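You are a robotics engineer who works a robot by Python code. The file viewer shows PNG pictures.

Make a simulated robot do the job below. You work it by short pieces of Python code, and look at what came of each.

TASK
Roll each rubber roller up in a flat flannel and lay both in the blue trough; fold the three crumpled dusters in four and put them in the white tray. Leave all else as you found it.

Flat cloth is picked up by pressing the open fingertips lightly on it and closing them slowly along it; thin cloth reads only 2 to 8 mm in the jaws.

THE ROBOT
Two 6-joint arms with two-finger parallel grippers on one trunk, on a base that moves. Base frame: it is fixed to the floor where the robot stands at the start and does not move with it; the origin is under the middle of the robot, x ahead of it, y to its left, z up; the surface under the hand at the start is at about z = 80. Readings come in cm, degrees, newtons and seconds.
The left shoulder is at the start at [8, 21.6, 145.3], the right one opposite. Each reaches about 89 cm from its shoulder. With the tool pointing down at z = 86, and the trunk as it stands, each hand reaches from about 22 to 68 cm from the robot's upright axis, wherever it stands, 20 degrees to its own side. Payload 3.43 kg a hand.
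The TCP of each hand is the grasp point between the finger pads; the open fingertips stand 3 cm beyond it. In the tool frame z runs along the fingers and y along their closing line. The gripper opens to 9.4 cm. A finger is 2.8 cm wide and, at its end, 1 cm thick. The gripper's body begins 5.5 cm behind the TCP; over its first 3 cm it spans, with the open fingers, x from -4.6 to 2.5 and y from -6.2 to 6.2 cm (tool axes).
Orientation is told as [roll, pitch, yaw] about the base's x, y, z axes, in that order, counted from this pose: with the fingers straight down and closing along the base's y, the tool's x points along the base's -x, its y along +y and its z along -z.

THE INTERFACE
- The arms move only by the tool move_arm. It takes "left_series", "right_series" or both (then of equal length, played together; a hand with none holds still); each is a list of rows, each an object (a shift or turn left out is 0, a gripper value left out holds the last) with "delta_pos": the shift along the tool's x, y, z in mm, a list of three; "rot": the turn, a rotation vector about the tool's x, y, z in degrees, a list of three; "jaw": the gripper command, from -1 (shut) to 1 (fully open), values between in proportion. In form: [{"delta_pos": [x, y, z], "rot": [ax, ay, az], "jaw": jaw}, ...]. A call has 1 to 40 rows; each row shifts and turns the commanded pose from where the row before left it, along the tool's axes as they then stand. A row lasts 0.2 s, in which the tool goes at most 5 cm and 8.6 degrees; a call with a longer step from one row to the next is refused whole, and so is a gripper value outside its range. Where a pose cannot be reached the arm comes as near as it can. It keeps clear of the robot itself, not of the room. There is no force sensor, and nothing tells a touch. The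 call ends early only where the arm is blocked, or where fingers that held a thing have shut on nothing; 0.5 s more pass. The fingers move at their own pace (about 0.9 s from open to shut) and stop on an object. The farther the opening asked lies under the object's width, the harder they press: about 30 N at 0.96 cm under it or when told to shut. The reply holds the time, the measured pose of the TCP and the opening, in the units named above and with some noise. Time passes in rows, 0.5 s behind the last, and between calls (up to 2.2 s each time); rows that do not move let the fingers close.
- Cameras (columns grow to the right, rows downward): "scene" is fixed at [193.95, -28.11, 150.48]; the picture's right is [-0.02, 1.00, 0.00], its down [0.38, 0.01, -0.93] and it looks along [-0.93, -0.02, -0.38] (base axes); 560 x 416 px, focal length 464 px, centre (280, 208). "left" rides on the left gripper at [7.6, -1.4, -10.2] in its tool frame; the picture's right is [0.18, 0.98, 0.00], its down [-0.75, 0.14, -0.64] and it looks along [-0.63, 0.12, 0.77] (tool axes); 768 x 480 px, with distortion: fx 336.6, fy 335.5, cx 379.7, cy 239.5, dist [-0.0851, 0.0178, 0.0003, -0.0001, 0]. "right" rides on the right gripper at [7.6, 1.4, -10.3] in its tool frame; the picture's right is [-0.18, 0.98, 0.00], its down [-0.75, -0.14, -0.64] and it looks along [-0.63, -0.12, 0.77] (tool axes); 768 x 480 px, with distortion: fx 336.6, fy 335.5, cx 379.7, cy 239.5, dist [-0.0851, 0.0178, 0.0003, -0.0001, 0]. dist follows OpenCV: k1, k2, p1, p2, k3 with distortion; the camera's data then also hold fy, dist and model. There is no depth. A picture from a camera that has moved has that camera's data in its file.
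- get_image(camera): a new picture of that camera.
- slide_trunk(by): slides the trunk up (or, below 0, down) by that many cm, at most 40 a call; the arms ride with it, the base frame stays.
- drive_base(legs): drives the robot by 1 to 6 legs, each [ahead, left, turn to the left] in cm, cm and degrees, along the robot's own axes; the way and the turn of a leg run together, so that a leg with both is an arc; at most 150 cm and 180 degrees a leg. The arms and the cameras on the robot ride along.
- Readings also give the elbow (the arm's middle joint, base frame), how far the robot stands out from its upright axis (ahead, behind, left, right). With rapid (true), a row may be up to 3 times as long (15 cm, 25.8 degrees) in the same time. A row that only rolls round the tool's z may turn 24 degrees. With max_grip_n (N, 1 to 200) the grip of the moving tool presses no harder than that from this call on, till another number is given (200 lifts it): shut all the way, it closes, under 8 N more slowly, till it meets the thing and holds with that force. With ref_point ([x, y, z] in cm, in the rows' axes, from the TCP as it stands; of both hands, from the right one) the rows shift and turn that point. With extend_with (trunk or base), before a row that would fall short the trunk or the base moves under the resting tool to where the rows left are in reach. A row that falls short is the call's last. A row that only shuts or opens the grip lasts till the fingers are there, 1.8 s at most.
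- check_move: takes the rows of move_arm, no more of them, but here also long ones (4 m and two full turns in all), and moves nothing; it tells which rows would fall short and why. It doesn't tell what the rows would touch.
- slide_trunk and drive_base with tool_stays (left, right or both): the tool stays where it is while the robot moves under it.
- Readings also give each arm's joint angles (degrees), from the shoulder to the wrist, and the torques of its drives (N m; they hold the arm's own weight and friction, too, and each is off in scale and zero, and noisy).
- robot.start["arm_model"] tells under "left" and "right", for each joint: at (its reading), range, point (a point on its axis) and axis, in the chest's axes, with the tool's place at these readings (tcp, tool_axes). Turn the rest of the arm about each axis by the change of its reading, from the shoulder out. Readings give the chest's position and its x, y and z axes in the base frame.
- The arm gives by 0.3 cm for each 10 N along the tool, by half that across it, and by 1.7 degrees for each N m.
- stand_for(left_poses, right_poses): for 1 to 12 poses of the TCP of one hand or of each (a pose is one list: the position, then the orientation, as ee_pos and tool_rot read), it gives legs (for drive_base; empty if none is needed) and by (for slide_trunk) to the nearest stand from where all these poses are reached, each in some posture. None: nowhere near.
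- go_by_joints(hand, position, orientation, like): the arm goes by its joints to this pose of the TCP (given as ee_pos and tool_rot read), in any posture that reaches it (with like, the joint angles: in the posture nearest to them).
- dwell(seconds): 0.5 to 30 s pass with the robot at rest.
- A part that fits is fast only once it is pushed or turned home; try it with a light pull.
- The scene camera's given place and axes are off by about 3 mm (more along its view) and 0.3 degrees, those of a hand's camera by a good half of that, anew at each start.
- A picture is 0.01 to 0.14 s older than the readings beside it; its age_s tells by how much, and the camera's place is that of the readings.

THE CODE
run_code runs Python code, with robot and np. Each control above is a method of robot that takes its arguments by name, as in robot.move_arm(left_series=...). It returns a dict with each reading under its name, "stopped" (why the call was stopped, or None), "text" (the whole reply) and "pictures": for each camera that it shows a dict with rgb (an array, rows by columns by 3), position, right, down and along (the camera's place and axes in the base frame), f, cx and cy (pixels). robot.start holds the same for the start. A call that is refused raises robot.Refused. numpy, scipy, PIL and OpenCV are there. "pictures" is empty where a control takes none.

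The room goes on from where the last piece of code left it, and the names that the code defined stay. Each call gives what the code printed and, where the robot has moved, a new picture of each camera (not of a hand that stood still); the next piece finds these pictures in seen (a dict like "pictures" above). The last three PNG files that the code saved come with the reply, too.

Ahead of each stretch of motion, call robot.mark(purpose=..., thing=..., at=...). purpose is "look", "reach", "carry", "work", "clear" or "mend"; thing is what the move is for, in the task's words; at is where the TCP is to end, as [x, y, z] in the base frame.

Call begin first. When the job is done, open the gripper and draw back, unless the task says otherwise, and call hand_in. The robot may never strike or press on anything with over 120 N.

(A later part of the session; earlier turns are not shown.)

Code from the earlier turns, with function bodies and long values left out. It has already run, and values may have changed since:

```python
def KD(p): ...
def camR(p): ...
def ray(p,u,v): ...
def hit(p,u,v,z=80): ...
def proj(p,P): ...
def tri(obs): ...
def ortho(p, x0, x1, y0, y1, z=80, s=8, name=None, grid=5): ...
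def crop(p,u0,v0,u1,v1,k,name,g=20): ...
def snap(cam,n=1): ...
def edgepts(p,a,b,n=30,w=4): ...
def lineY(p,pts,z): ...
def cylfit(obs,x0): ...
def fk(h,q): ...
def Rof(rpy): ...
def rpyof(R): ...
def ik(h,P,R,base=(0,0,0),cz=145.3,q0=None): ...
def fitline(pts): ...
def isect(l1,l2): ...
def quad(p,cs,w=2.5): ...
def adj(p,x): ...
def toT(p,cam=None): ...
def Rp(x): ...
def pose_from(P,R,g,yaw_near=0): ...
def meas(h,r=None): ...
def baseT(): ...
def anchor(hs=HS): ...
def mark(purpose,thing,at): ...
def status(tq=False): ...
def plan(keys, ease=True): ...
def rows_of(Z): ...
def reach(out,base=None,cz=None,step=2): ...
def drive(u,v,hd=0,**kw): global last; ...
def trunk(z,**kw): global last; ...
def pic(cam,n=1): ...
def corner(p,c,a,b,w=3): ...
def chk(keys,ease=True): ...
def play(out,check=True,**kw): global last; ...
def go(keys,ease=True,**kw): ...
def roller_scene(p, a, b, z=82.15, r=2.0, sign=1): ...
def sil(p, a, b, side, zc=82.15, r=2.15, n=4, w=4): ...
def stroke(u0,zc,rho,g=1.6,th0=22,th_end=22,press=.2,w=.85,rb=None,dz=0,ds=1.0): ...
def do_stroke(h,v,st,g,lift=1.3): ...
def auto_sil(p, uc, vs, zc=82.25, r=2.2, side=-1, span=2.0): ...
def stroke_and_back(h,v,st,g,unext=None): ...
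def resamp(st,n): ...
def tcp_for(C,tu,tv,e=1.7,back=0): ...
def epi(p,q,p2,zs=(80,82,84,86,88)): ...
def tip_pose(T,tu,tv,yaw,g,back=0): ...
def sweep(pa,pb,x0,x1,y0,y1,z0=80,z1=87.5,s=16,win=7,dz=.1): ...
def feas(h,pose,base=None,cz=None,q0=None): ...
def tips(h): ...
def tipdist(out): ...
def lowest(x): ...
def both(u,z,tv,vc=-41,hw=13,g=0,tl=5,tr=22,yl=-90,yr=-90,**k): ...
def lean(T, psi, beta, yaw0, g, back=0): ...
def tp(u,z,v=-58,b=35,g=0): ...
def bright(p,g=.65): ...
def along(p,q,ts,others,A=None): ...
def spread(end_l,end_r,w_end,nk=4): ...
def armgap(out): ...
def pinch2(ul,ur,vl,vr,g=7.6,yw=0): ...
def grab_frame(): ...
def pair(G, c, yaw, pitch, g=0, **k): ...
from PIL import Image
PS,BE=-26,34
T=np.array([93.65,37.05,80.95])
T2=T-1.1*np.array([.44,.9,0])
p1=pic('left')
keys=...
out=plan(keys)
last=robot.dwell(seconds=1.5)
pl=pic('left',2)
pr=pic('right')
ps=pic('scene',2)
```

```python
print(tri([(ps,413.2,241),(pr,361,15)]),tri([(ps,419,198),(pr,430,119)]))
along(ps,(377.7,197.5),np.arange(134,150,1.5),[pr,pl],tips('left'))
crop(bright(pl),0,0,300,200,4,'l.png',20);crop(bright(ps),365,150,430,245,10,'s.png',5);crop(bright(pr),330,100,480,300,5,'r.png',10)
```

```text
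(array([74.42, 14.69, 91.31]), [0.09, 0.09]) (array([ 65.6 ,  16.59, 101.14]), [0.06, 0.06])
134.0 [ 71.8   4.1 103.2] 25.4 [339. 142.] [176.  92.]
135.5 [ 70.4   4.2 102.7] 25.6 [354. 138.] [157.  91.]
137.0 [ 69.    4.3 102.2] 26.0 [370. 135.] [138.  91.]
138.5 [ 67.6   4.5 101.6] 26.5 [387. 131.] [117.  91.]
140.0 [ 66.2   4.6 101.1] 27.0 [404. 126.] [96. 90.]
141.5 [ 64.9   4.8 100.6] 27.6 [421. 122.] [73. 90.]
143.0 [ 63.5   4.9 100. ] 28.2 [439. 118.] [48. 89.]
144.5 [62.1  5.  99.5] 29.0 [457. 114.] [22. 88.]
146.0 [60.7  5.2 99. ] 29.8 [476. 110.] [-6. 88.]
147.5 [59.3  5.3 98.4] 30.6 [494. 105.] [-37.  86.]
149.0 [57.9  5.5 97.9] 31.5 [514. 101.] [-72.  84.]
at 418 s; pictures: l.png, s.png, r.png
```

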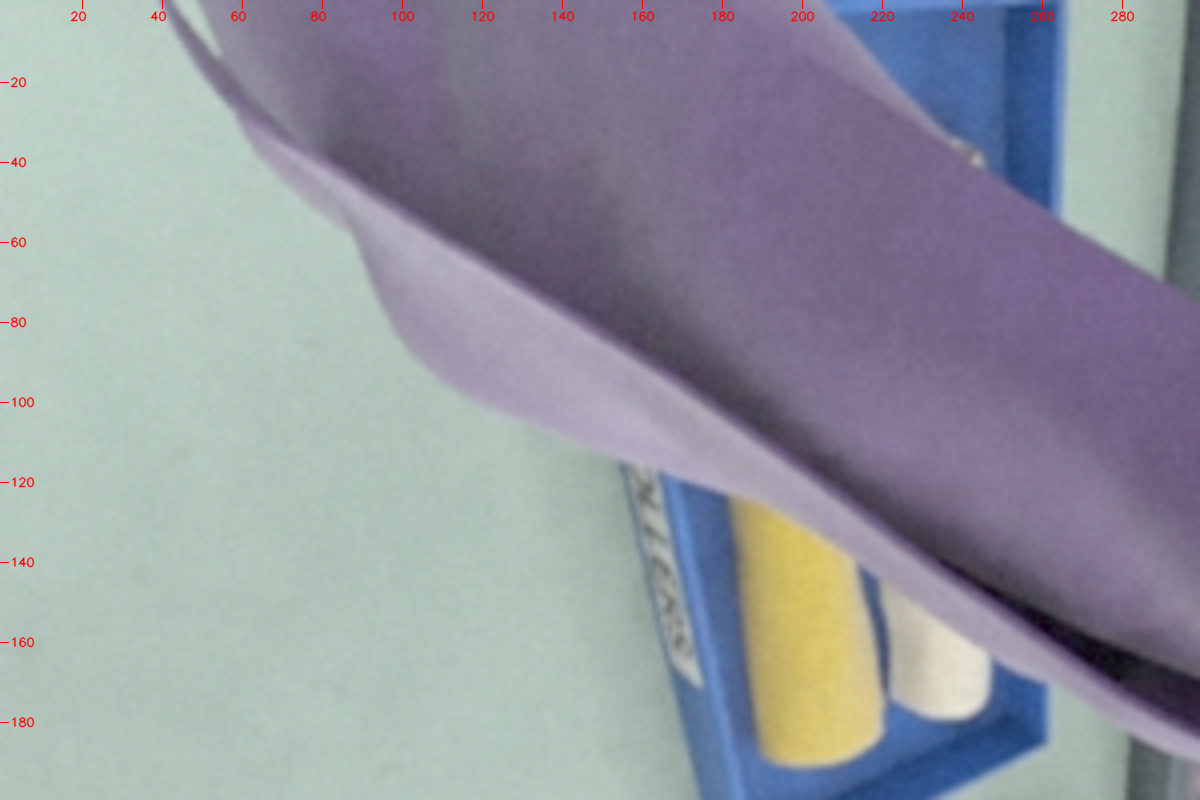

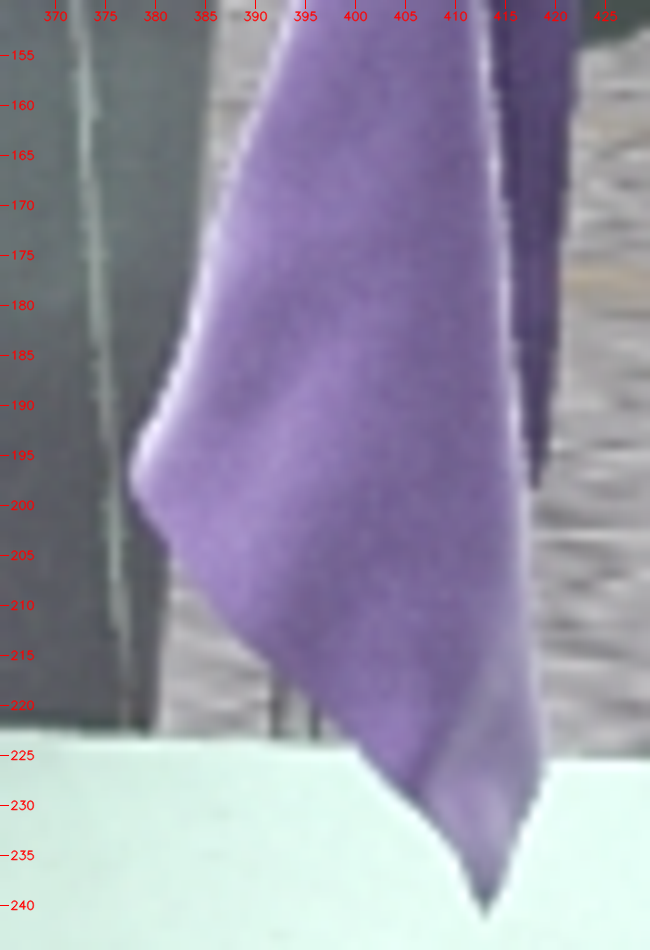

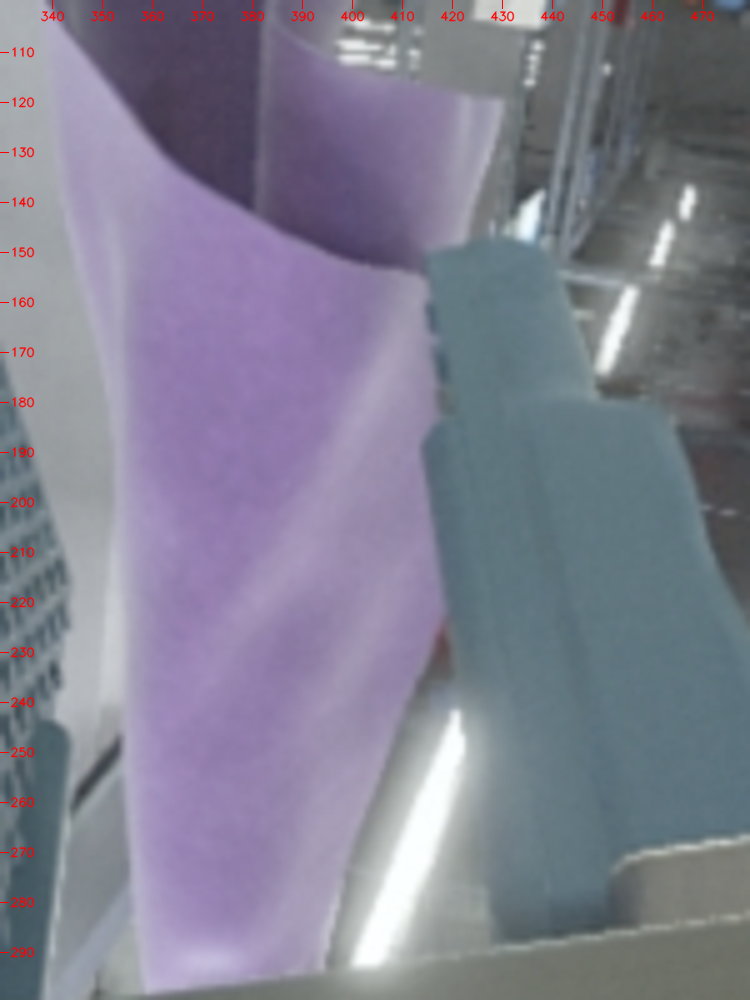

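```python
for q in ((400,152),(415,154),(436,157),(420,222)):
    print(q);along(pr,q,np.arange(27,36,1.5),[ps,pl],tips('left'))
```

```text
(400, 152)
27.0 [ 65.7   1.4 102.7] 26.6 [367. 191.] [110. 135.]
28.5 [ 65.9   2.9 103. ] 25.8 [372. 191.] [110. 121.]
30.0 [ 66.2   4.3 103.2] 25.0 [377. 191.] [110. 105.]
31.5 [ 66.5   5.8 103.5] 24.4 [382. 190.] [110.  89.]
33.0 [ 66.8   7.2 103.8] 23.8 [388. 190.] [110.  71.]
34.5 [ 67.1   8.7 104. ] 23.2 [393. 190.] [110.  52.]
(415, 154)
27.0 [ 64.5   1.6 102.7] 26.6 [367. 190.] [ 94. 138.]
28.5 [ 64.7   3.1 103. ] 25.8 [373. 190.] [ 93. 123.]
30.0 [ 64.9   4.5 103.2] 25.1 [378. 189.] [ 91. 107.]
31.5 [ 65.2   6.  103.5] 24.4 [383. 189.] [90. 90.]
33.0 [ 65.4   7.5 103.8] 23.8 [388. 188.] [88. 72.]
34.5 [ 65.6   8.9 104. ] 23.3 [393. 188.] [86. 52.]
(436, 157)
27.0 [ 62.9   1.8 102.7] 26.8 [368. 188.] [ 71. 142.]
28.5 [ 63.    3.3 103. ] 26.0 [373. 188.] [ 68. 127.]
30.0 [ 63.1   4.8 103.2] 25.3 [378. 187.] [ 63. 111.]
31.5 [ 63.3   6.2 103.5] 24.7 [383. 187.] [59. 93.]
33.0 [ 63.4   7.7 103.8] 24.1 [388. 186.] [54. 74.]
34.5 [ 63.5   9.2 104. ] 23.6 [393. 186.] [49. 53.]
(420, 222)
27.0 [ 63.1   0.4 107.7] 23.0 [364. 172.] [112. 188.]
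28.5 [ 63.2   1.8 108.3] 21.9 [369. 171.] [112. 177.]
30.0 [ 63.4   3.2 108.8] 20.7 [374. 169.] [112. 166.]
31.5 [ 63.5   4.6 109.3] 19.7 [379. 168.] [112. 153.]
33.0 [ 63.7   6.  109.9] 18.7 [384. 166.] [112. 139.]
34.5 [ 63.8   7.4 110.4] 17.7 [389. 165.] [112. 123.]
at 418 s; pictures: none, as the robot has not moved
```

```python
hl=tip_pose([79,2,127],-10,-55,-90,0)
CL=np.array([65.6,16.6,101.1])+[11,-10,0]
keys=[dict(l=tip_pose([74,8,127],-10,-55,-90,0),r=lean([65,-3,102],45,76,8,3.4),v=2.2),dict(l=hl,r=lean(CL+[-7.5,-1.2,1.8],10,78,0,3.2),v=1.8)]
out=plan(keys);print(len(out['left']),armgap(out),lowest(out['right'][-1]),feas('right',out['right'][-1]),feas('right',np.array(lean(CL+[2,0,1],10,78,0,3))))
print(chk(keys))
```

```text
12 [30.3, 28.7, 23.5, 18.2, 12.7, 9.6, 7.7] (101.53, 95.12) (True, array([ -39.6,  -10.7,    0. ,  105.2,  119.5,   33.7, -117.5])) (True, array([ -31.7,    2.7,    0. ,   89.8,  124.4,   26. , -122.6]))
{'stopped': None, 'text': 'every row is in reach', 'every row is in reach': '', 'pictures': {}}
at 418 s; pictures: scene
```

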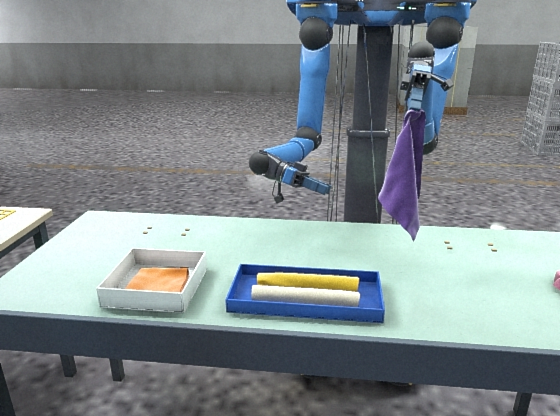

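```python
def jpath(out,h):
    q=last[h+'_joint angles'];b,c=baseT()
    for x in out[h]:
        q,e=ik(h,x[:3],Rp(x),b,c,q);print(np.round(q,0),round(e,2))
jpath(out,'right')
print([ (j['range']) for j in robot.start['arm_model']['right']['joints']] if 'joints' in robot.start['arm_model']['right'] else robot.start['arm_model']['right'])
```

```text
[  24.    1.    0.   94.   76.  -98. -104.] 0.0
[  22.   -2.    0.   98.   75.  -93. -101.] 0.0
[ 20.  -6.   0. 102.  74. -85. -97.] 0.0
[ 16. -10.   0. 106.  73. -75. -93.] 0.0
[ 11. -14.   0. 108.  72. -64. -88.] 0.0
[  5. -17.   0. 110.  70. -52. -83.] 0.0
[ -3. -19.   0. 112.  63. -40. -73.] 0.0
[-12. -20.   0. 113.  47. -27. -53.] 0.0
[-22. -18.   0. 112.   9. -20. -12.] 0.0
[-30. -16.   0. 110. -31. -22.  31.] 0.0
[-36. -13.   0. 108. -52. -29.  52.] 0.0
[-40. -11.   0. 105. -60. -34.  63.] 0.0
{'at': [28.88, 8.54, 0.0, 94.27, -0.04, -102.89, -28.97], 'range': [[-107.0, 107.0], [-66.0, 124.0], [0.0, 0.0], [2.0, 147.0], [-164.0, 164.0], [-115.0, 115.0], [-172.0, 172.0]], 'point': [[7.97, -21.55, 10.21], [7.97, -21.55, 0.02], [9.38, -22.33, -10.73], [15.89, -25.92, -35.27], [25.29, -31.1, -36.62], [43.72, -41.27, -31.83], [43.71, -41.27, -38.83]], 'axis': [[0.0002, -0.0001, -1.0], [-0.483, -0.8756, 0.0], [0.0, 0.0, 0.0], [-0.483, -0.8756, 0.0], [0.8538, -0.471, 0.222], [-0.4831, -0.8755, 0.0006], [-0.0013, 0.0, -1.0]], 'slides': [False, False, False, False, False, False, False], 'tcp': [43.7, -41.27, -52.33], 'tool_axes': [[-1.0, -0.0013, 0.0013], [-0.0013, 1.0, 0.0], [-0.0013, 0.0, -1.0]]}
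at 418 s; pictures: none, as the robot has not moved
```

```python
keys=[dict(l=tip_pose([75,7,127],-10,-55,-90,0),r=lean([64,-3,101],36,58,5,3.4),v=2.2),dict(l=hl,r=lean(CL+[-7.5,-1.2,2],12,72,0,3.2),v=1.5,n=7)]
out=plan(keys);jpath(out,'right');print(armgap(out))
mark('reach','purple duster corner',CL+[-1,0,1.5])
go(keys);last=robot.dwell(seconds=1.5);status()
pr=pic('right');ps=pic('scene');pl=pic('left');crop(bright(ps),330,90,450,280,5,'s.png',10);crop(bright(pr),260,0,520,300,3,'r.png',20)
```

```text
[  24.    1.    0.   94.   76.  -98. -104.] 0.0
[ 22.  -1.   0.  98.  73. -95. -99.] 0.0
[ 20.  -4.   0. 103.  68. -90. -92.] 0.0
[ 17.  -8.   0. 109.  63. -84. -84.] 0.0
[ 13. -11.   0. 114.  56. -77. -75.] 0.0
[  7. -14.   0. 118.  49. -69. -65.] 0.0
[  1. -17.   0. 121.  41. -61. -54.] 0.0
[ -6. -18.   0. 122.  32. -54. -43.] 0.0
[-12. -19.   0. 122.  23. -47. -31.] 0.0
[-18. -19.   0. 121.  10. -42. -16.] 0.0
[-24. -18.   0. 119.  -3. -38.   0.] 0.0
[-29. -16.   0. 116. -17. -37.  15.] 0.0
[-33. -14.   0. 114. -28. -36.  28.] 0.0
[-36. -12.   0. 111. -37. -37.  38.] 0.0
[-38. -10.   0. 110. -43. -37.  45.] 0.0
[30.3, 28.8, 24.3, 19.3, 15.0, 11.4, 9.4, 7.0]
l meas [76.6, 2.41, 128.67, -9.72, -54.78, -89.75, 0.3] err [0.04, -0.03, -0.01, 0.28, 0.22, 0.25]
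r meas [66.35, 4.72, 104.18, 15.03, -70.31, 12.29, 3.27] err [0.04, -0.08, 0.15, 0.06, 0.11, 0.29]
t 423.5 base [16.3  4.6  0. ] cz 145.3 stopped None
at 424 s; pictures: scene, right, left, s.png, r.png
```

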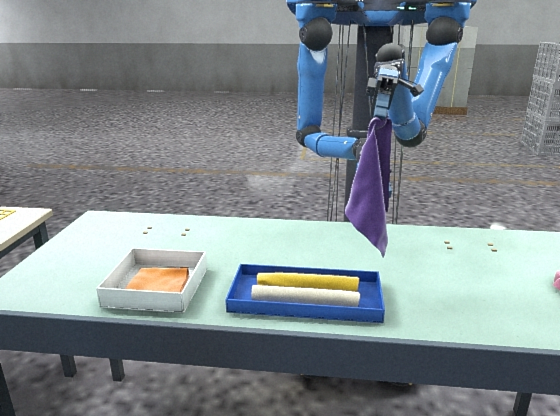

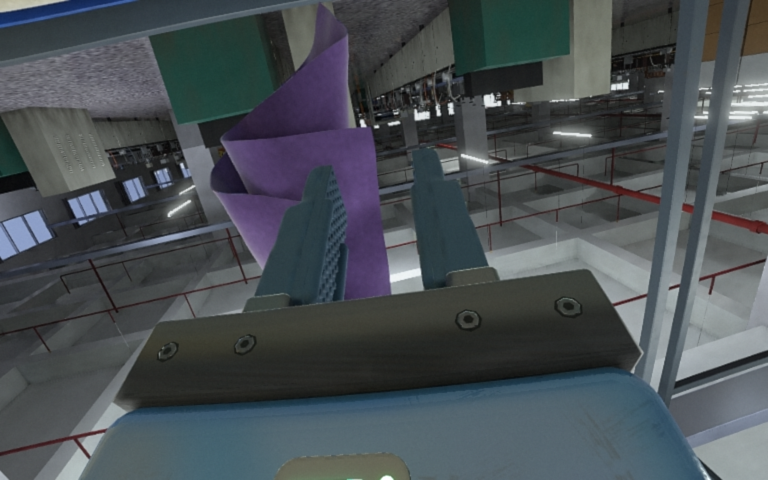

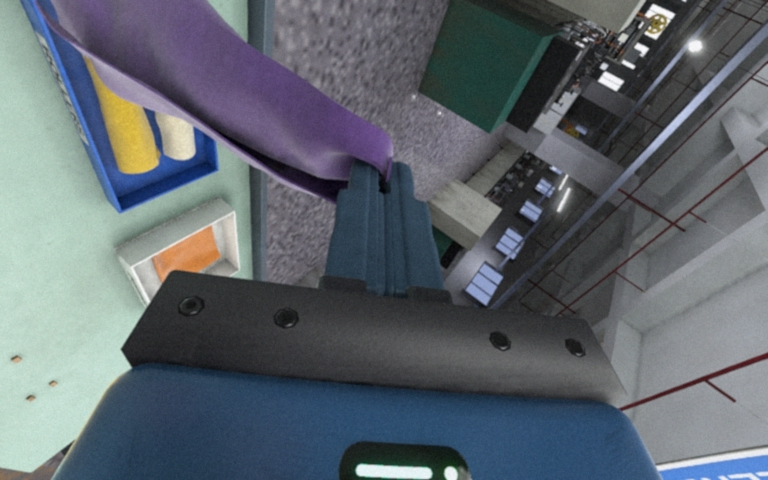

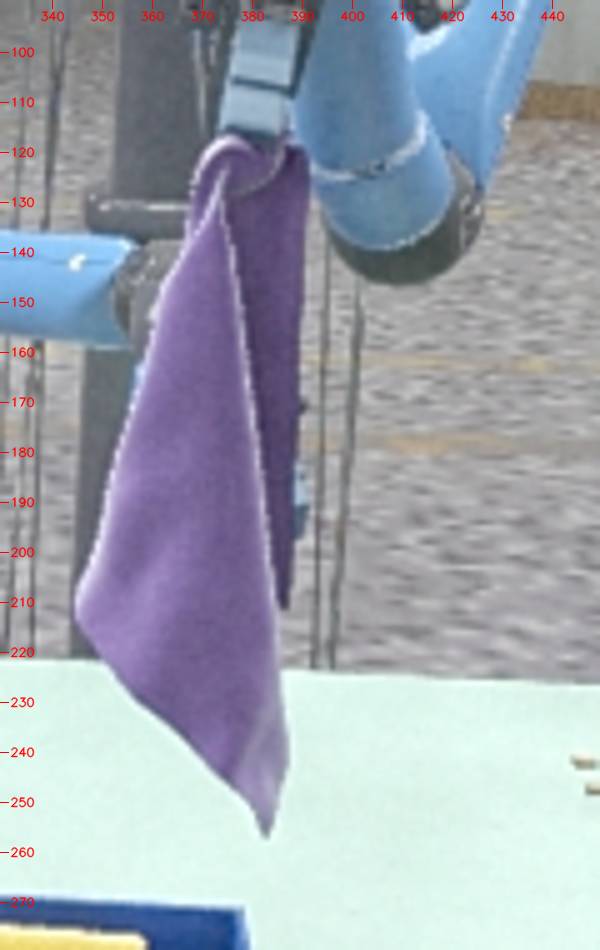

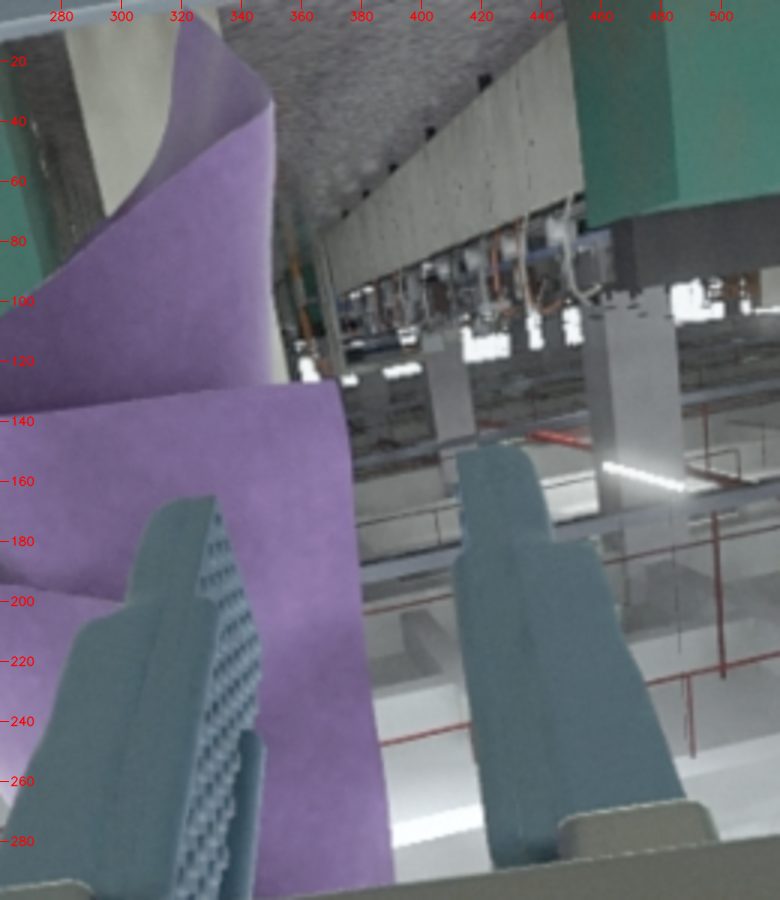

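```python
def repose(p,xa,xb,shift=(0,0,0)):
    Ra,Rb=Rp(xa),Rp(xb);M=Rb@Ra.T;q=dict(p)
    q['position']=np.array(xb[:3])+M@(p['position']-np.array(xa[:3]))+np.array(shift)
    for k in('right','down','along'):q[k]=M@p[k]
    return q
po=repose(pr,meas('right'),np.array([63.19,-12.9,102.92,71.96,-22.44,89.84,3.56]),(11,-10,0))
print('corner',tri([(pr,372,127),(po,430,119),(ps,386.3,211.5)]),tri([(pr,372,127),(ps,386.3,211.5)]))
print('fold',tri([(pr,222,138),(po,383,100)]),'D',tri([(pr,322,3),(po,361,15),(ps,383,257)]))
for q in ((420,118.5),(410,117),(400,114),(392,111)):
    best=min((tri([(pr,x,np.interp(x,[222,260,340,372],[138,138,128,127])),(po,*q)]) for x in range(225,372,3)),key=lambda r:r[1][0]);print(q,best)
for x in (360,345,330,300,270):
    y=np.interp(x,[222,260,340,372],[138,138,128,127]);d=ray(pr,x,y);ts=np.arange(15,35,.05);P=pr['position']+ts[:,None]*d;uv=proj(po,P)
    e=np.abs(uv[:,1]-np.interp(uv[:,0],[383,386,392,400,410,420,430],[100,106,111,114,117,118.5,119]))+(uv[:,0]<383)*50+(uv[:,0]>431)*50;i=e.argmin();print(x,P[i].round(1),uv[i].round(0),e[i].round(1))
crop(bright(pr),190,0,420,300,4,'r.png',20)
```

```text
corner (array([ 76.7 ,   6.18, 101.12]), [0.02, 0.04, 0.05]) (array([ 76.87,   6.18, 101.14]), [0.0, 0.0])
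fold (array([79.78, -4.03, 99.68]), [0.32, 0.32]) D (array([85.53,  5.15, 91.37]), [0.22, 0.17, 0.33])
(420, 118.5) (array([ 77.83,   6.1 , 101.21]), [0.05, 0.05])
(410, 117) (array([ 79.04,   6.24, 101.24]), [0.02, 0.02])
(400, 114) (array([ 79.04,   0.39, 100.65]), [0.0, 0.0])
(392, 111) (array([ 79.17,  -2.68, 100.26]), [0.01, 0.01])
360 [ 79.5   5.7 101.1] [405. 116.] 0.0
345 [ 79.8   4.6 101. ] [401. 114.] 0.0
330 [ 79.7   3.5 100.9] [400. 114.] 0.0
300 [ 79.3   1.4 100.7] [400. 114.] 0.0
270 [ 78.9  -0.6 100.6] [399. 114.] 0.0
at 424 s; pictures: r.png
```

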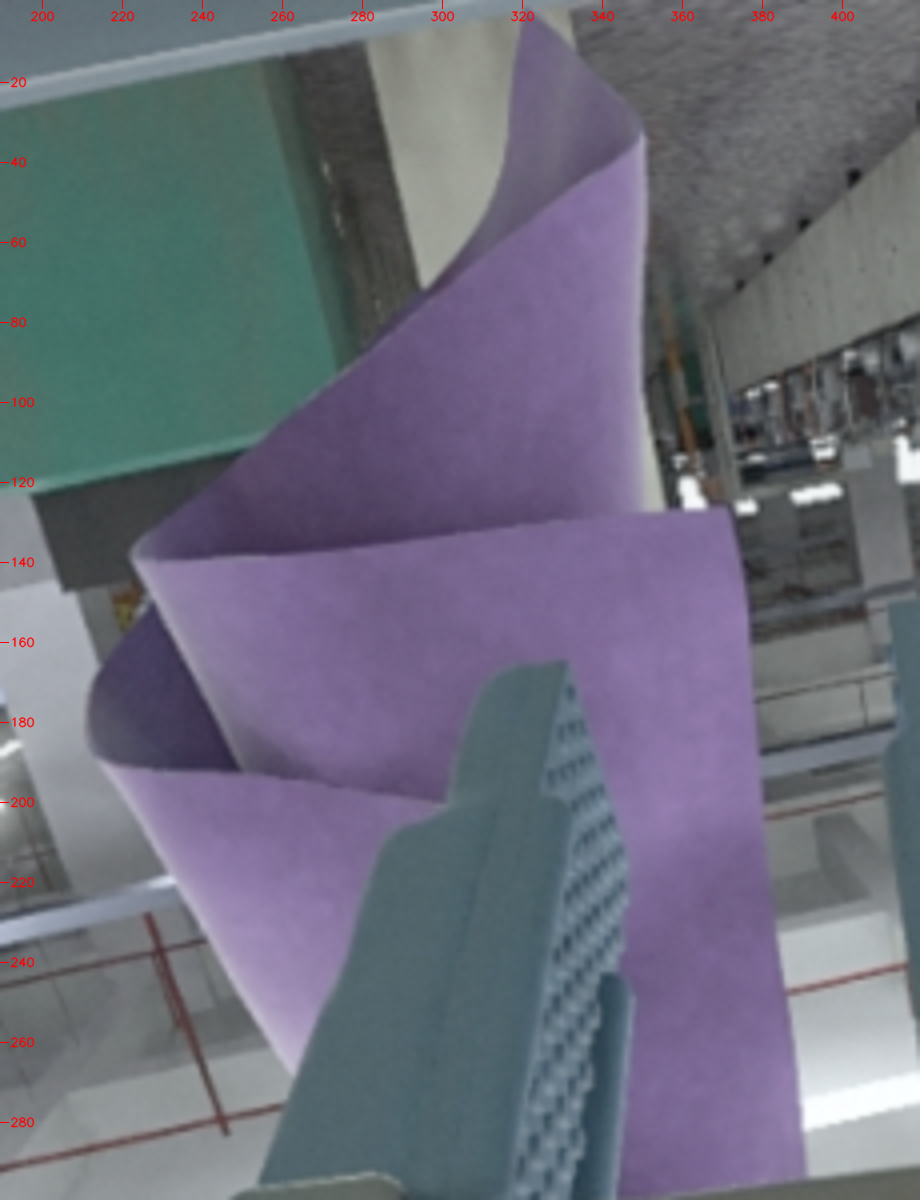

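```python
TG=np.array([78.55,6.2,102.3])
keys=[dict(r=lean(TG+[-3.5,-.3,.5],9,78,0,3.0),v=2),dict(r=lean(TG,8,80,0,3.0),v=1.2)]
print(armgap(plan(keys)));go(keys);status()
pr=pic('right');ps=pic('scene');crop(bright(ps),330,150,420,260,8,'s.png',10);crop(bright(pr),260,80,500,300,4,'r.png',20)
```

```text
[7.0, 7.8, 9.2, 10.3]
l meas [76.68, 2.4, 128.65, -9.72, -54.78, -89.75, 0.3] err [0.13, -0.05, -0.03, 0.28, 0.22, 0.25]
r meas [75.64, 5.75, 102.88, 11.41, -78.98, 7.99, 2.97] err [0.02, -0.04, 0.06, 0.28, 0.24, -0.01]
t 426.1 base [16.3  4.6  0. ] cz 145.3 stopped None
at 427 s; pictures: scene, right, s.png, r.png
```

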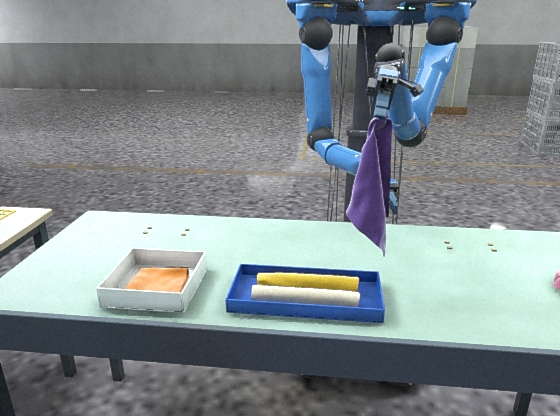

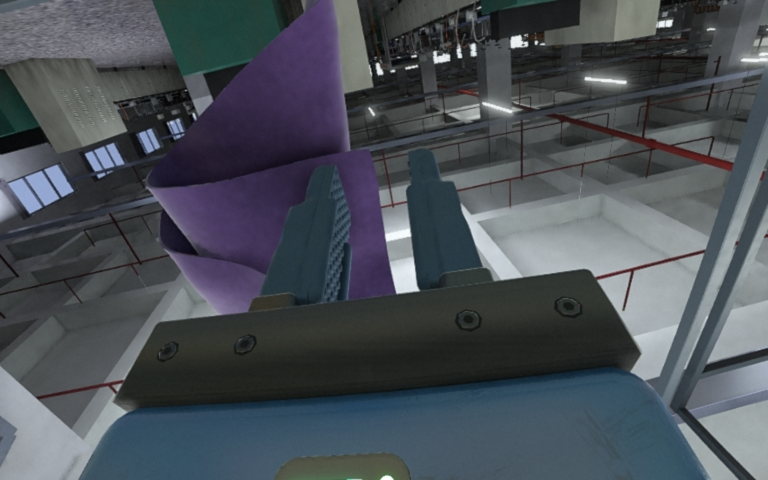

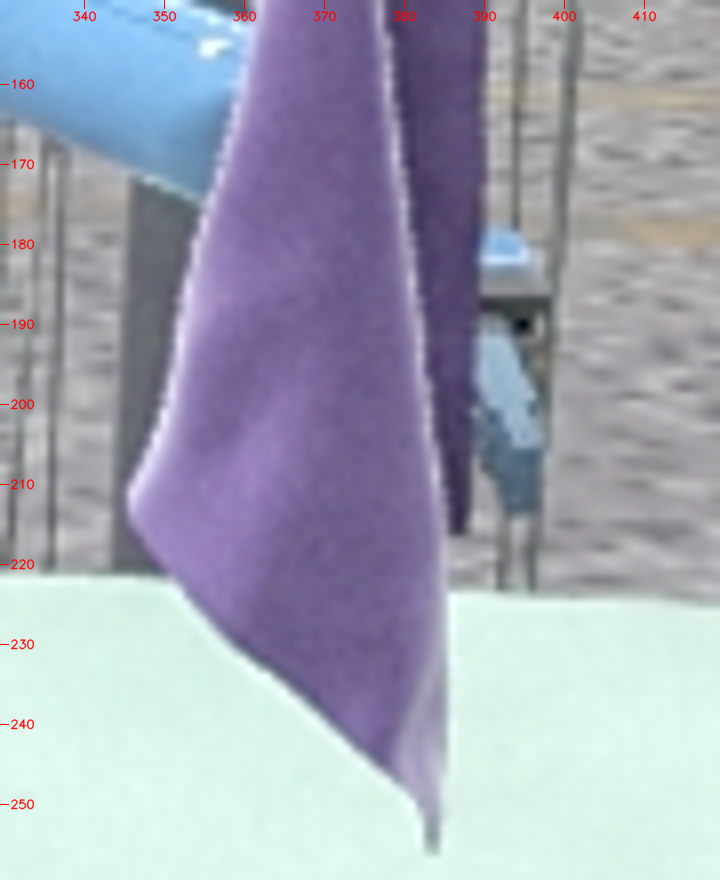

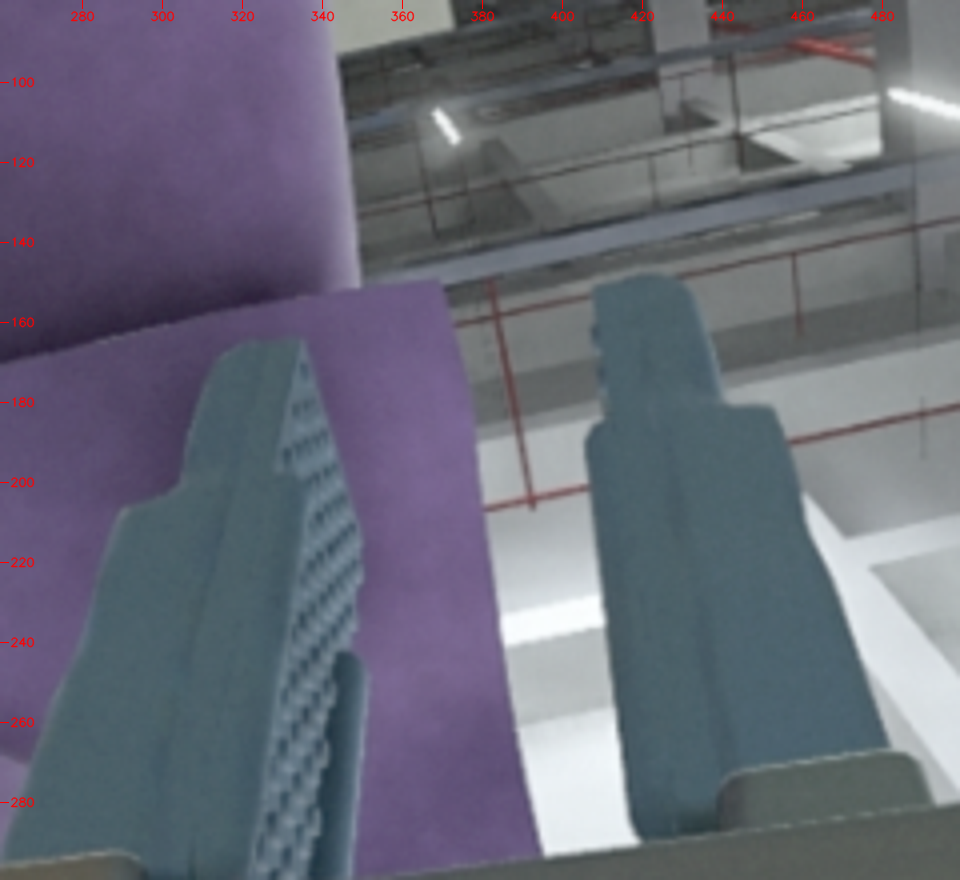

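```python
pr=pic('right');ps=pic('scene');pl=pic('left')
print(tri([(pr,370,149),(ps,387.6,216.3)]),tips('right'))
print(proj(pr,[76.75,6.2,101.1]),proj(pr,tips('right')))
crop(bright(ps),330,150,420,260,8,'s.png',10);crop(bright(pr),130,60,450,320,3,'r.png',20);crop(bright(pl),0,0,300,200,4,'l.png',20)
```

```text
(array([ 81.17,   6.02, 101.48]), [0.11, 0.11]) [ 78.55   6.2  102.3 ]
[384.30785323 166.8824714 ] [384.32801973 180.99328383]
at 427 s; pictures: s.png, r.png, l.png
```

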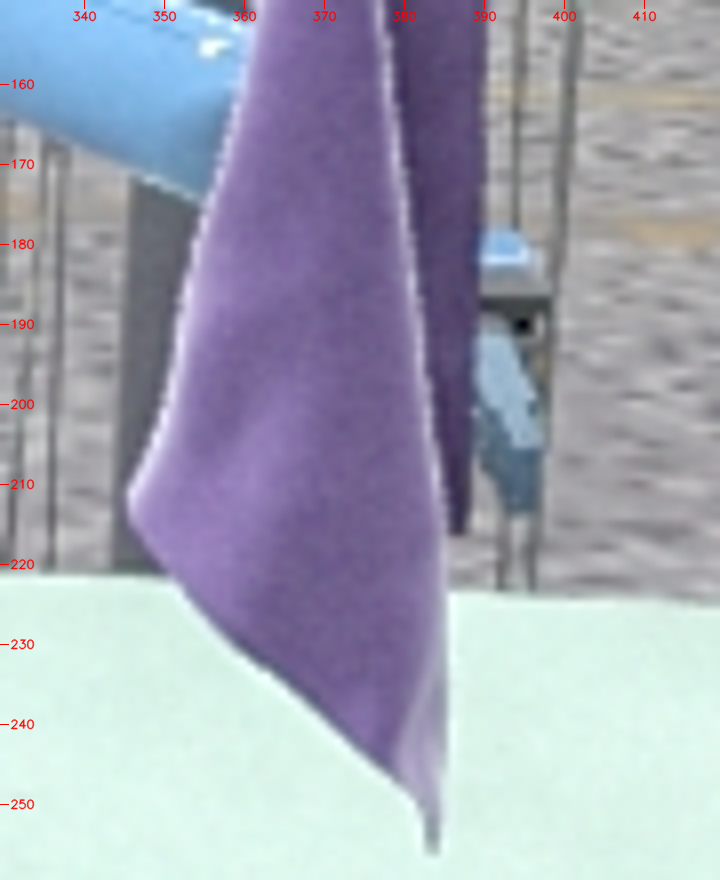

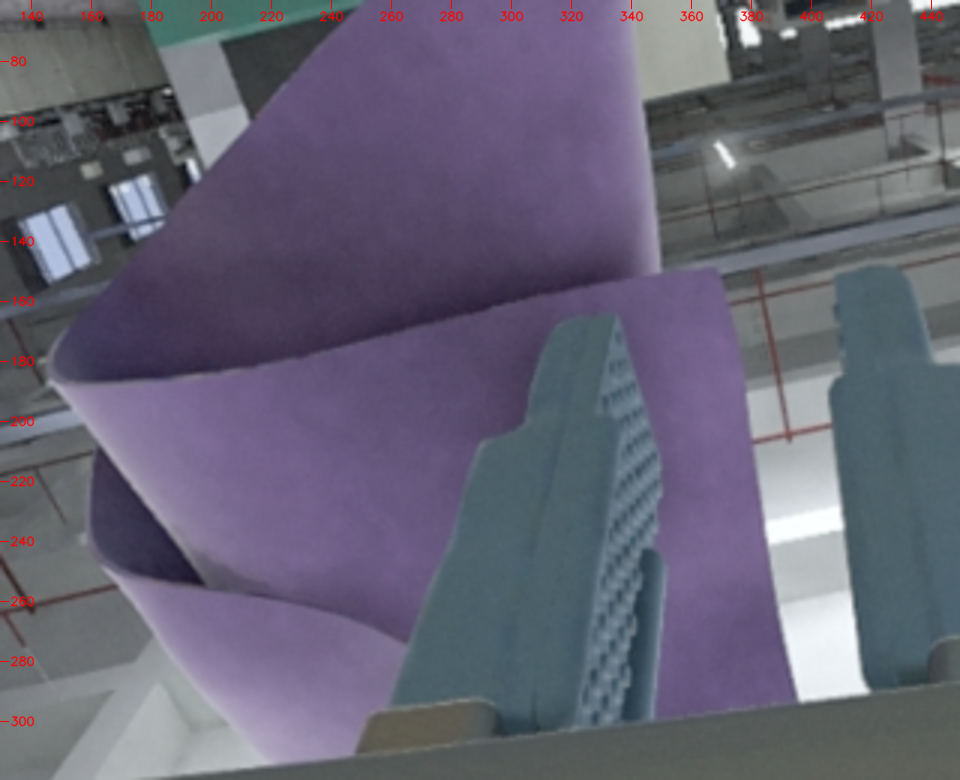

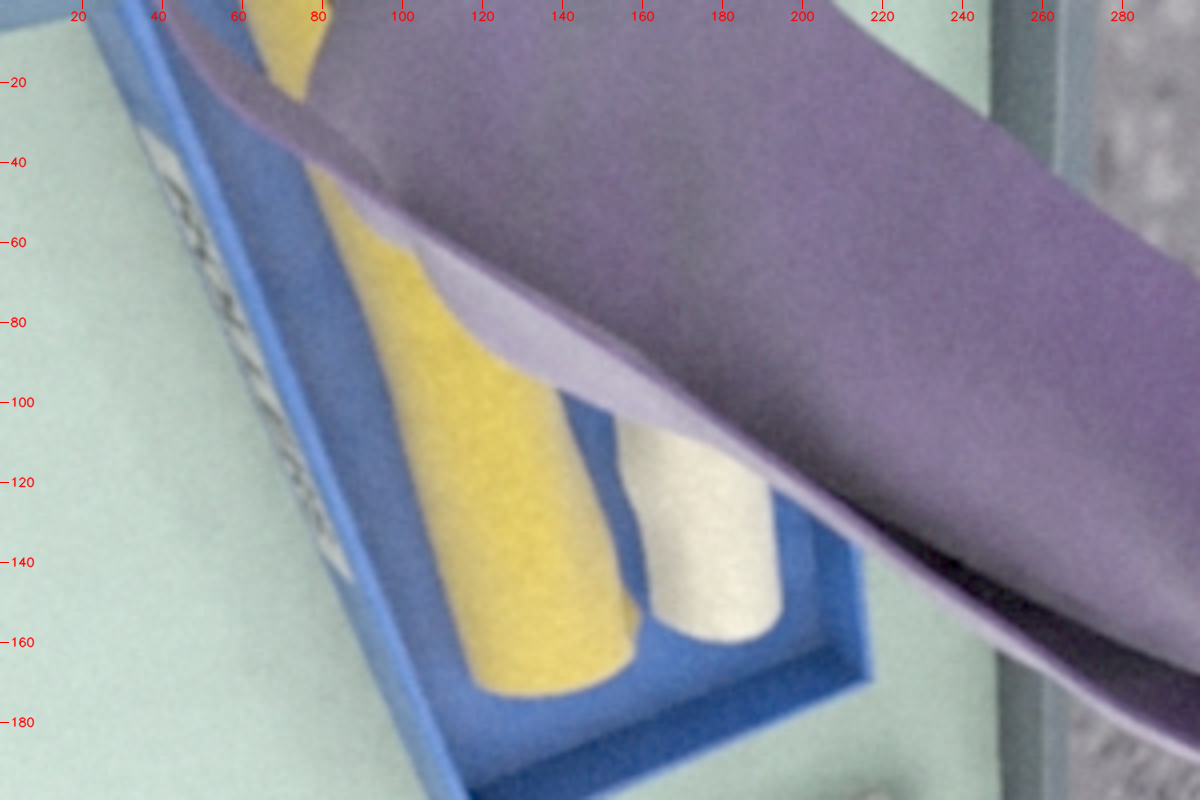

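```python
for (du,dv,psi) in ((-4,-22,-50),(-2,-22,-55),(-2,-16,-50),(-2,-26,-60)):
    hl=tip_pose([79+du,2+dv,128],-18,-53,-98,0)
    C=np.array([76.75+du,6.2+dv,102.1]);a=np.radians(psi);f=np.array([np.cos(a),np.sin(a),0])
    keys=[dict(r=lean(TG+[-4,1,.3],0,78,0,3.2),v=2.5),dict(l=hl,r=lean(C-6*f+[0,0,2.2],psi,76,0,3.6),v=2.2),dict(r=lean(C+1.8*f+[0,0,1.2],psi,78,0,3.6))]
    out=plan(keys);print(du,dv,psi,armgap(out),feas('left',out['left'][-1]),feas('right',out['right'][-1]),chk(keys)['text'][:200])
```

```text
-4 -22 -50 [10.3, 5.7, 3.0, 1.0, 0.9, 2.4, 4.3, 7.2, 9.3] (True, array([-51. ,  41.5,   0. ,  95. , -26.3, -85.7, -57.7])) (True, array([-26.5,   5.3,   0. ,  88.8, -76.7, -77.8,  83. ])) every row is in reach
-2 -22 -55 [10.3, 5.7, 3.0, 1.4, 1.8, 3.9, 5.9, 9.5] (True, array([-49.3,  43.1,   0. ,  91.7, -25.1, -83.6, -58. ])) (True, array([-25.8,  11.3,   0. ,  81.3, -77.5, -81.6,  85.6])) every row is in reach
-2 -16 -50 [10.3, 5.7, 2.4, 0.7, 1.6, 3.1, 7.4] (True, array([-44.6,  37.9,   0. , 102.7, -21.2, -87.6, -63.1])) (True, array([-32.4,  13.1,   0. ,  78.7, -77.7, -83. ,  86.6])) every row is in reach
-2 -26 -60 [10.3, 5.7, 3.4, 1.7, 1.7, 3.5, 5.9, 8.0, 10.5] (True, array([-52. ,  47.2,   0. ,  83.2, -27.4, -80.5, -54.2])) (True, array([-21.3,  11.6,   0. ,  80.7, -77.5, -82. ,  85.8])) every row is in reach
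at 427 s; pictures: scene
```

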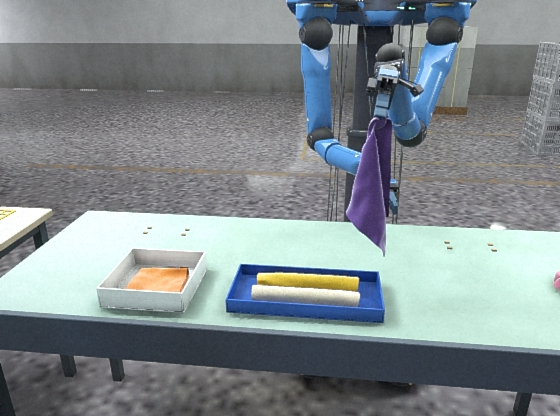

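```python
for (du,dv,psi,dz) in ((3,-20,-52,0),(5,-18,-52,0),(4,-22,-55,0),(3,-20,-52,-3)):
    hl=tip_pose([79+du,2+dv,127+dz],-18,-53,-98,0)
    C=np.array([76.75+du,6.2+dv,101.1+dz]);a=np.radians(psi);f=np.array([np.cos(a),np.sin(a),0])
    keys=[dict(l=tip_pose([79+du*.8+1,-3,127+dz*.3],-12,-55,-92,0),r=lean(TG+[-2.5,-2,.3+dz*.4],-5,78,0,3.4),v=1.8),dict(l=hl,r=lean(C-6*f+[0,0,2.2],psi,76,0,3.6),v=2),dict(r=lean(C+1.8*f+[0,0,1.2],psi,78,0,3.6))]
    out=plan(keys);print(du,dv,psi,armgap(out),feas('left',out['left'][-1]),feas('right',out['right'][-1]),chk(keys)['text'][:200])
```

```text
3 -20 -52 [10.3, 8.1, 6.2, 4.5, 4.1, 5.2, 6.9, 9.7] (True, array([-43.9,  44.7,   0. ,  86.1, -21.1, -78.4, -60.1])) (True, array([-25.1,  19. ,   0. ,  68.5, -78.2, -76.9,  89.8])) every row is in reach
5 -18 -52 [10.3, 8.0, 6.2, 4.7, 4.1, 5.0, 6.3, 8.6] (True, array([-41. ,  44.9,   0. ,  85.8, -18.7, -77.5, -62.2])) (True, array([-26.2,  24.3,   0. ,  60.5, -78.8, -77.4,  92.8])) every row is in reach
4 -22 -55 [10.3, 8.0, 6.2, 4.8, 4.3, 5.5, 7.2, 9.3, 9.7] (True, array([-44.7,  47.7,   0. ,  80. , -22. , -75.7, -58.3])) (True, array([-22.7,  21.3,   0. ,  65.1, -78.5, -77.2,  91. ])) every row is in reach
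3 -20 -52 [10.3, 8.5, 7.0, 5.6, 5.0, 5.9, 7.5, 9.1] (True, array([-43.9,  42.1,   0. ,  85.1, -21.4, -75. , -58.7])) (True, array([-25.1,  20.3,   0. ,  61.1, -79.7, -75.7,  95.9])) every row is in reach
at 427 s; pictures: scene
```

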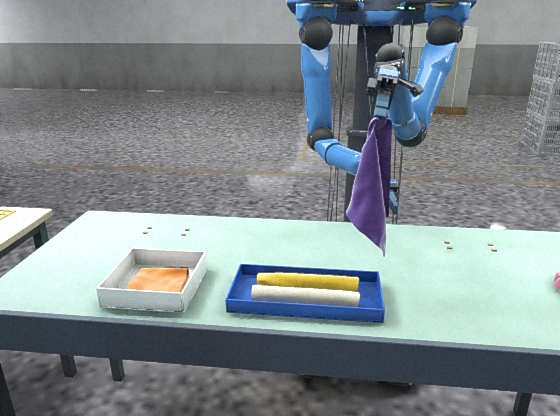

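```python
du,dv,psi=4,-22,-55
hl=tip_pose([79+du,2+dv,127],-10,-55,-90,0)
C=np.array([76.75+du,6.2+dv,101.1]);a=np.radians(psi);f=np.array([np.cos(a),np.sin(a),0])
keys=[dict(l=tip_pose([83,-3,127],-10,-55,-90,0),r=lean(TG+[-2.5,-2,.3],-5,78,0,3.4),v=1.6),dict(l=hl,r=lean(C-6.5*f+[0,0,2.2],psi,76,0,3.6),v=1.8)]
out=plan(keys);print(armgap(out))
mark('reach','purple duster corner',C+[0,1,1.5])
go(keys);last=robot.dwell(seconds=2);status()
pr=pic('right');ps=pic('scene');pl=pic('left');crop(bright(ps),235,100,355,290,5,'s.png',10);crop(bright(pr),240,0,520,300,3,'r.png',20)
```

```text
[10.3, 8.5, 6.8, 5.6, 4.9, 5.3, 6.7, 8.0, 8.4]
l meas [80.66, -19.61, 128.57, -10.01, -54.73, -90.05, 0.3] err [0.1, -0.05, -0.11, -0.01, 0.27, -0.05]
r meas [75.35, -8.12, 104.13, -62.41, -43.55, -55.14, 3.67] err [-0.0, -0.03, 0.1, -0.15, 0.04, -0.14]
t 432.5 base [16.3  4.5  0. ] cz 145.3 stopped None
at 433 s; pictures: scene, right, left, s.png, r.png
```

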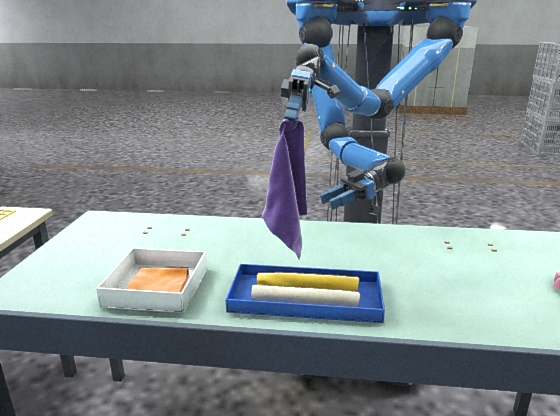

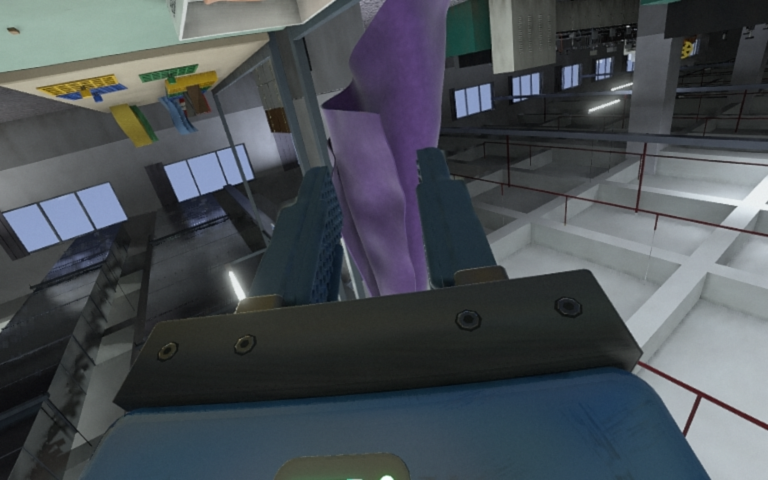

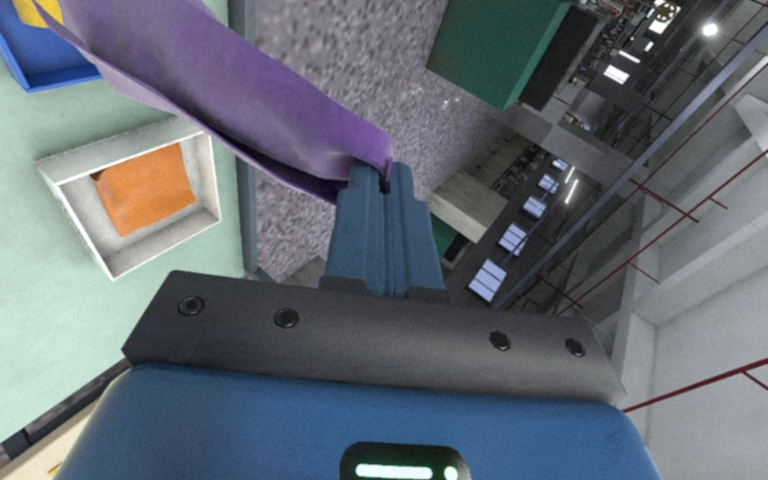

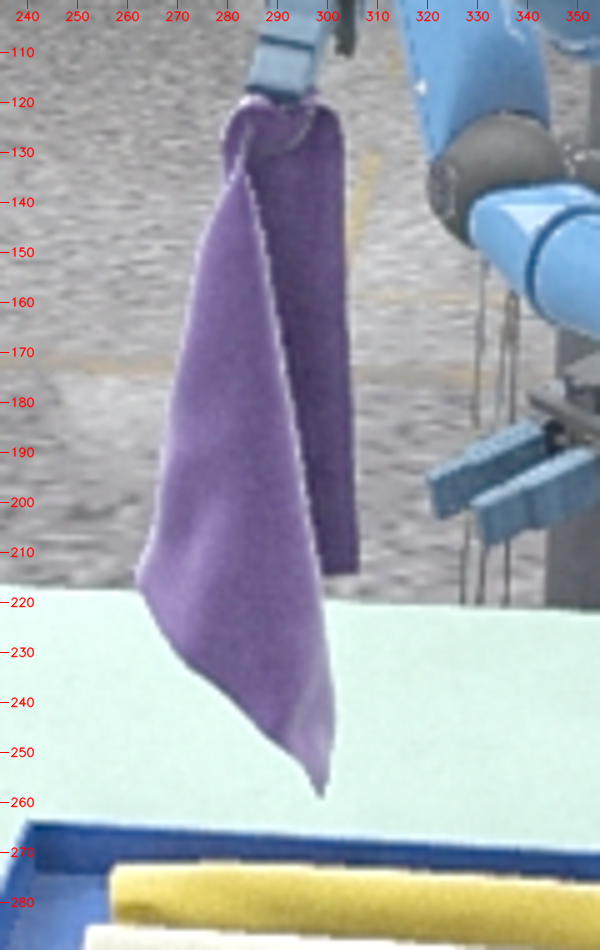

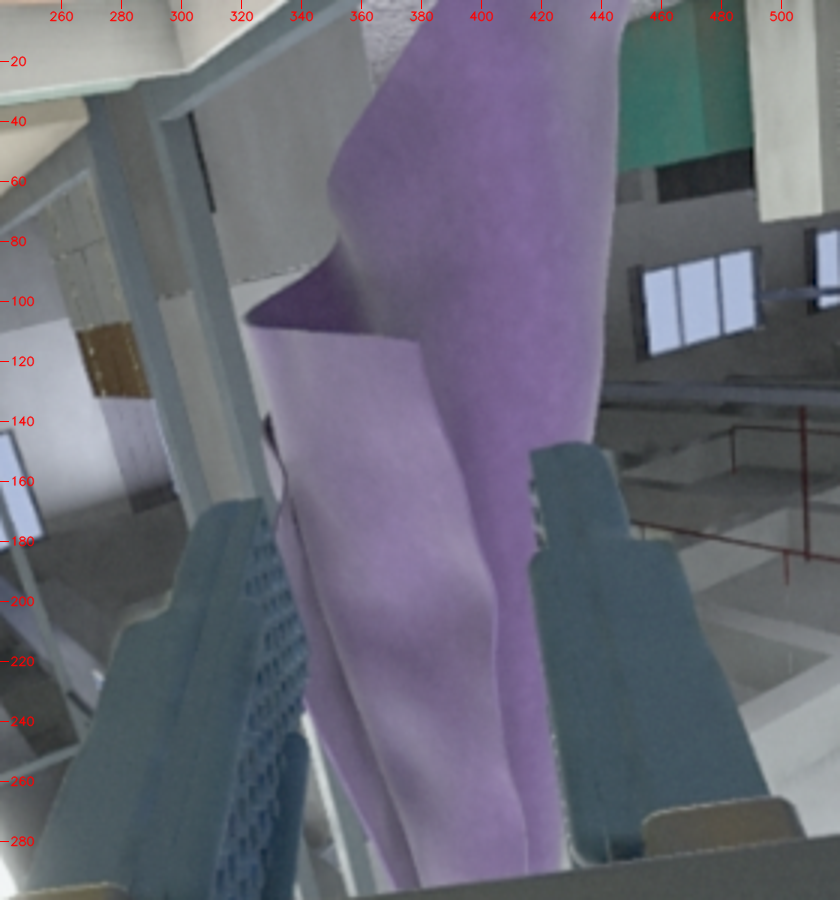

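```python
pr=pic('right');ps=pic('scene')
crop(bright(ps),280,180,340,240,14,'s.png',10);crop(bright(pr),310,80,430,200,8,'r.png',10)
print(tri([(pr,379,114),(ps,306.3,214.3)]),tips('right'))
```

```text
(array([ 80.58, -15.49, 100.94]), [0.08, 0.08]) [ 77.02175316 -10.47551171 103.3       ]
at 433 s; pictures: s.png, r.png
```

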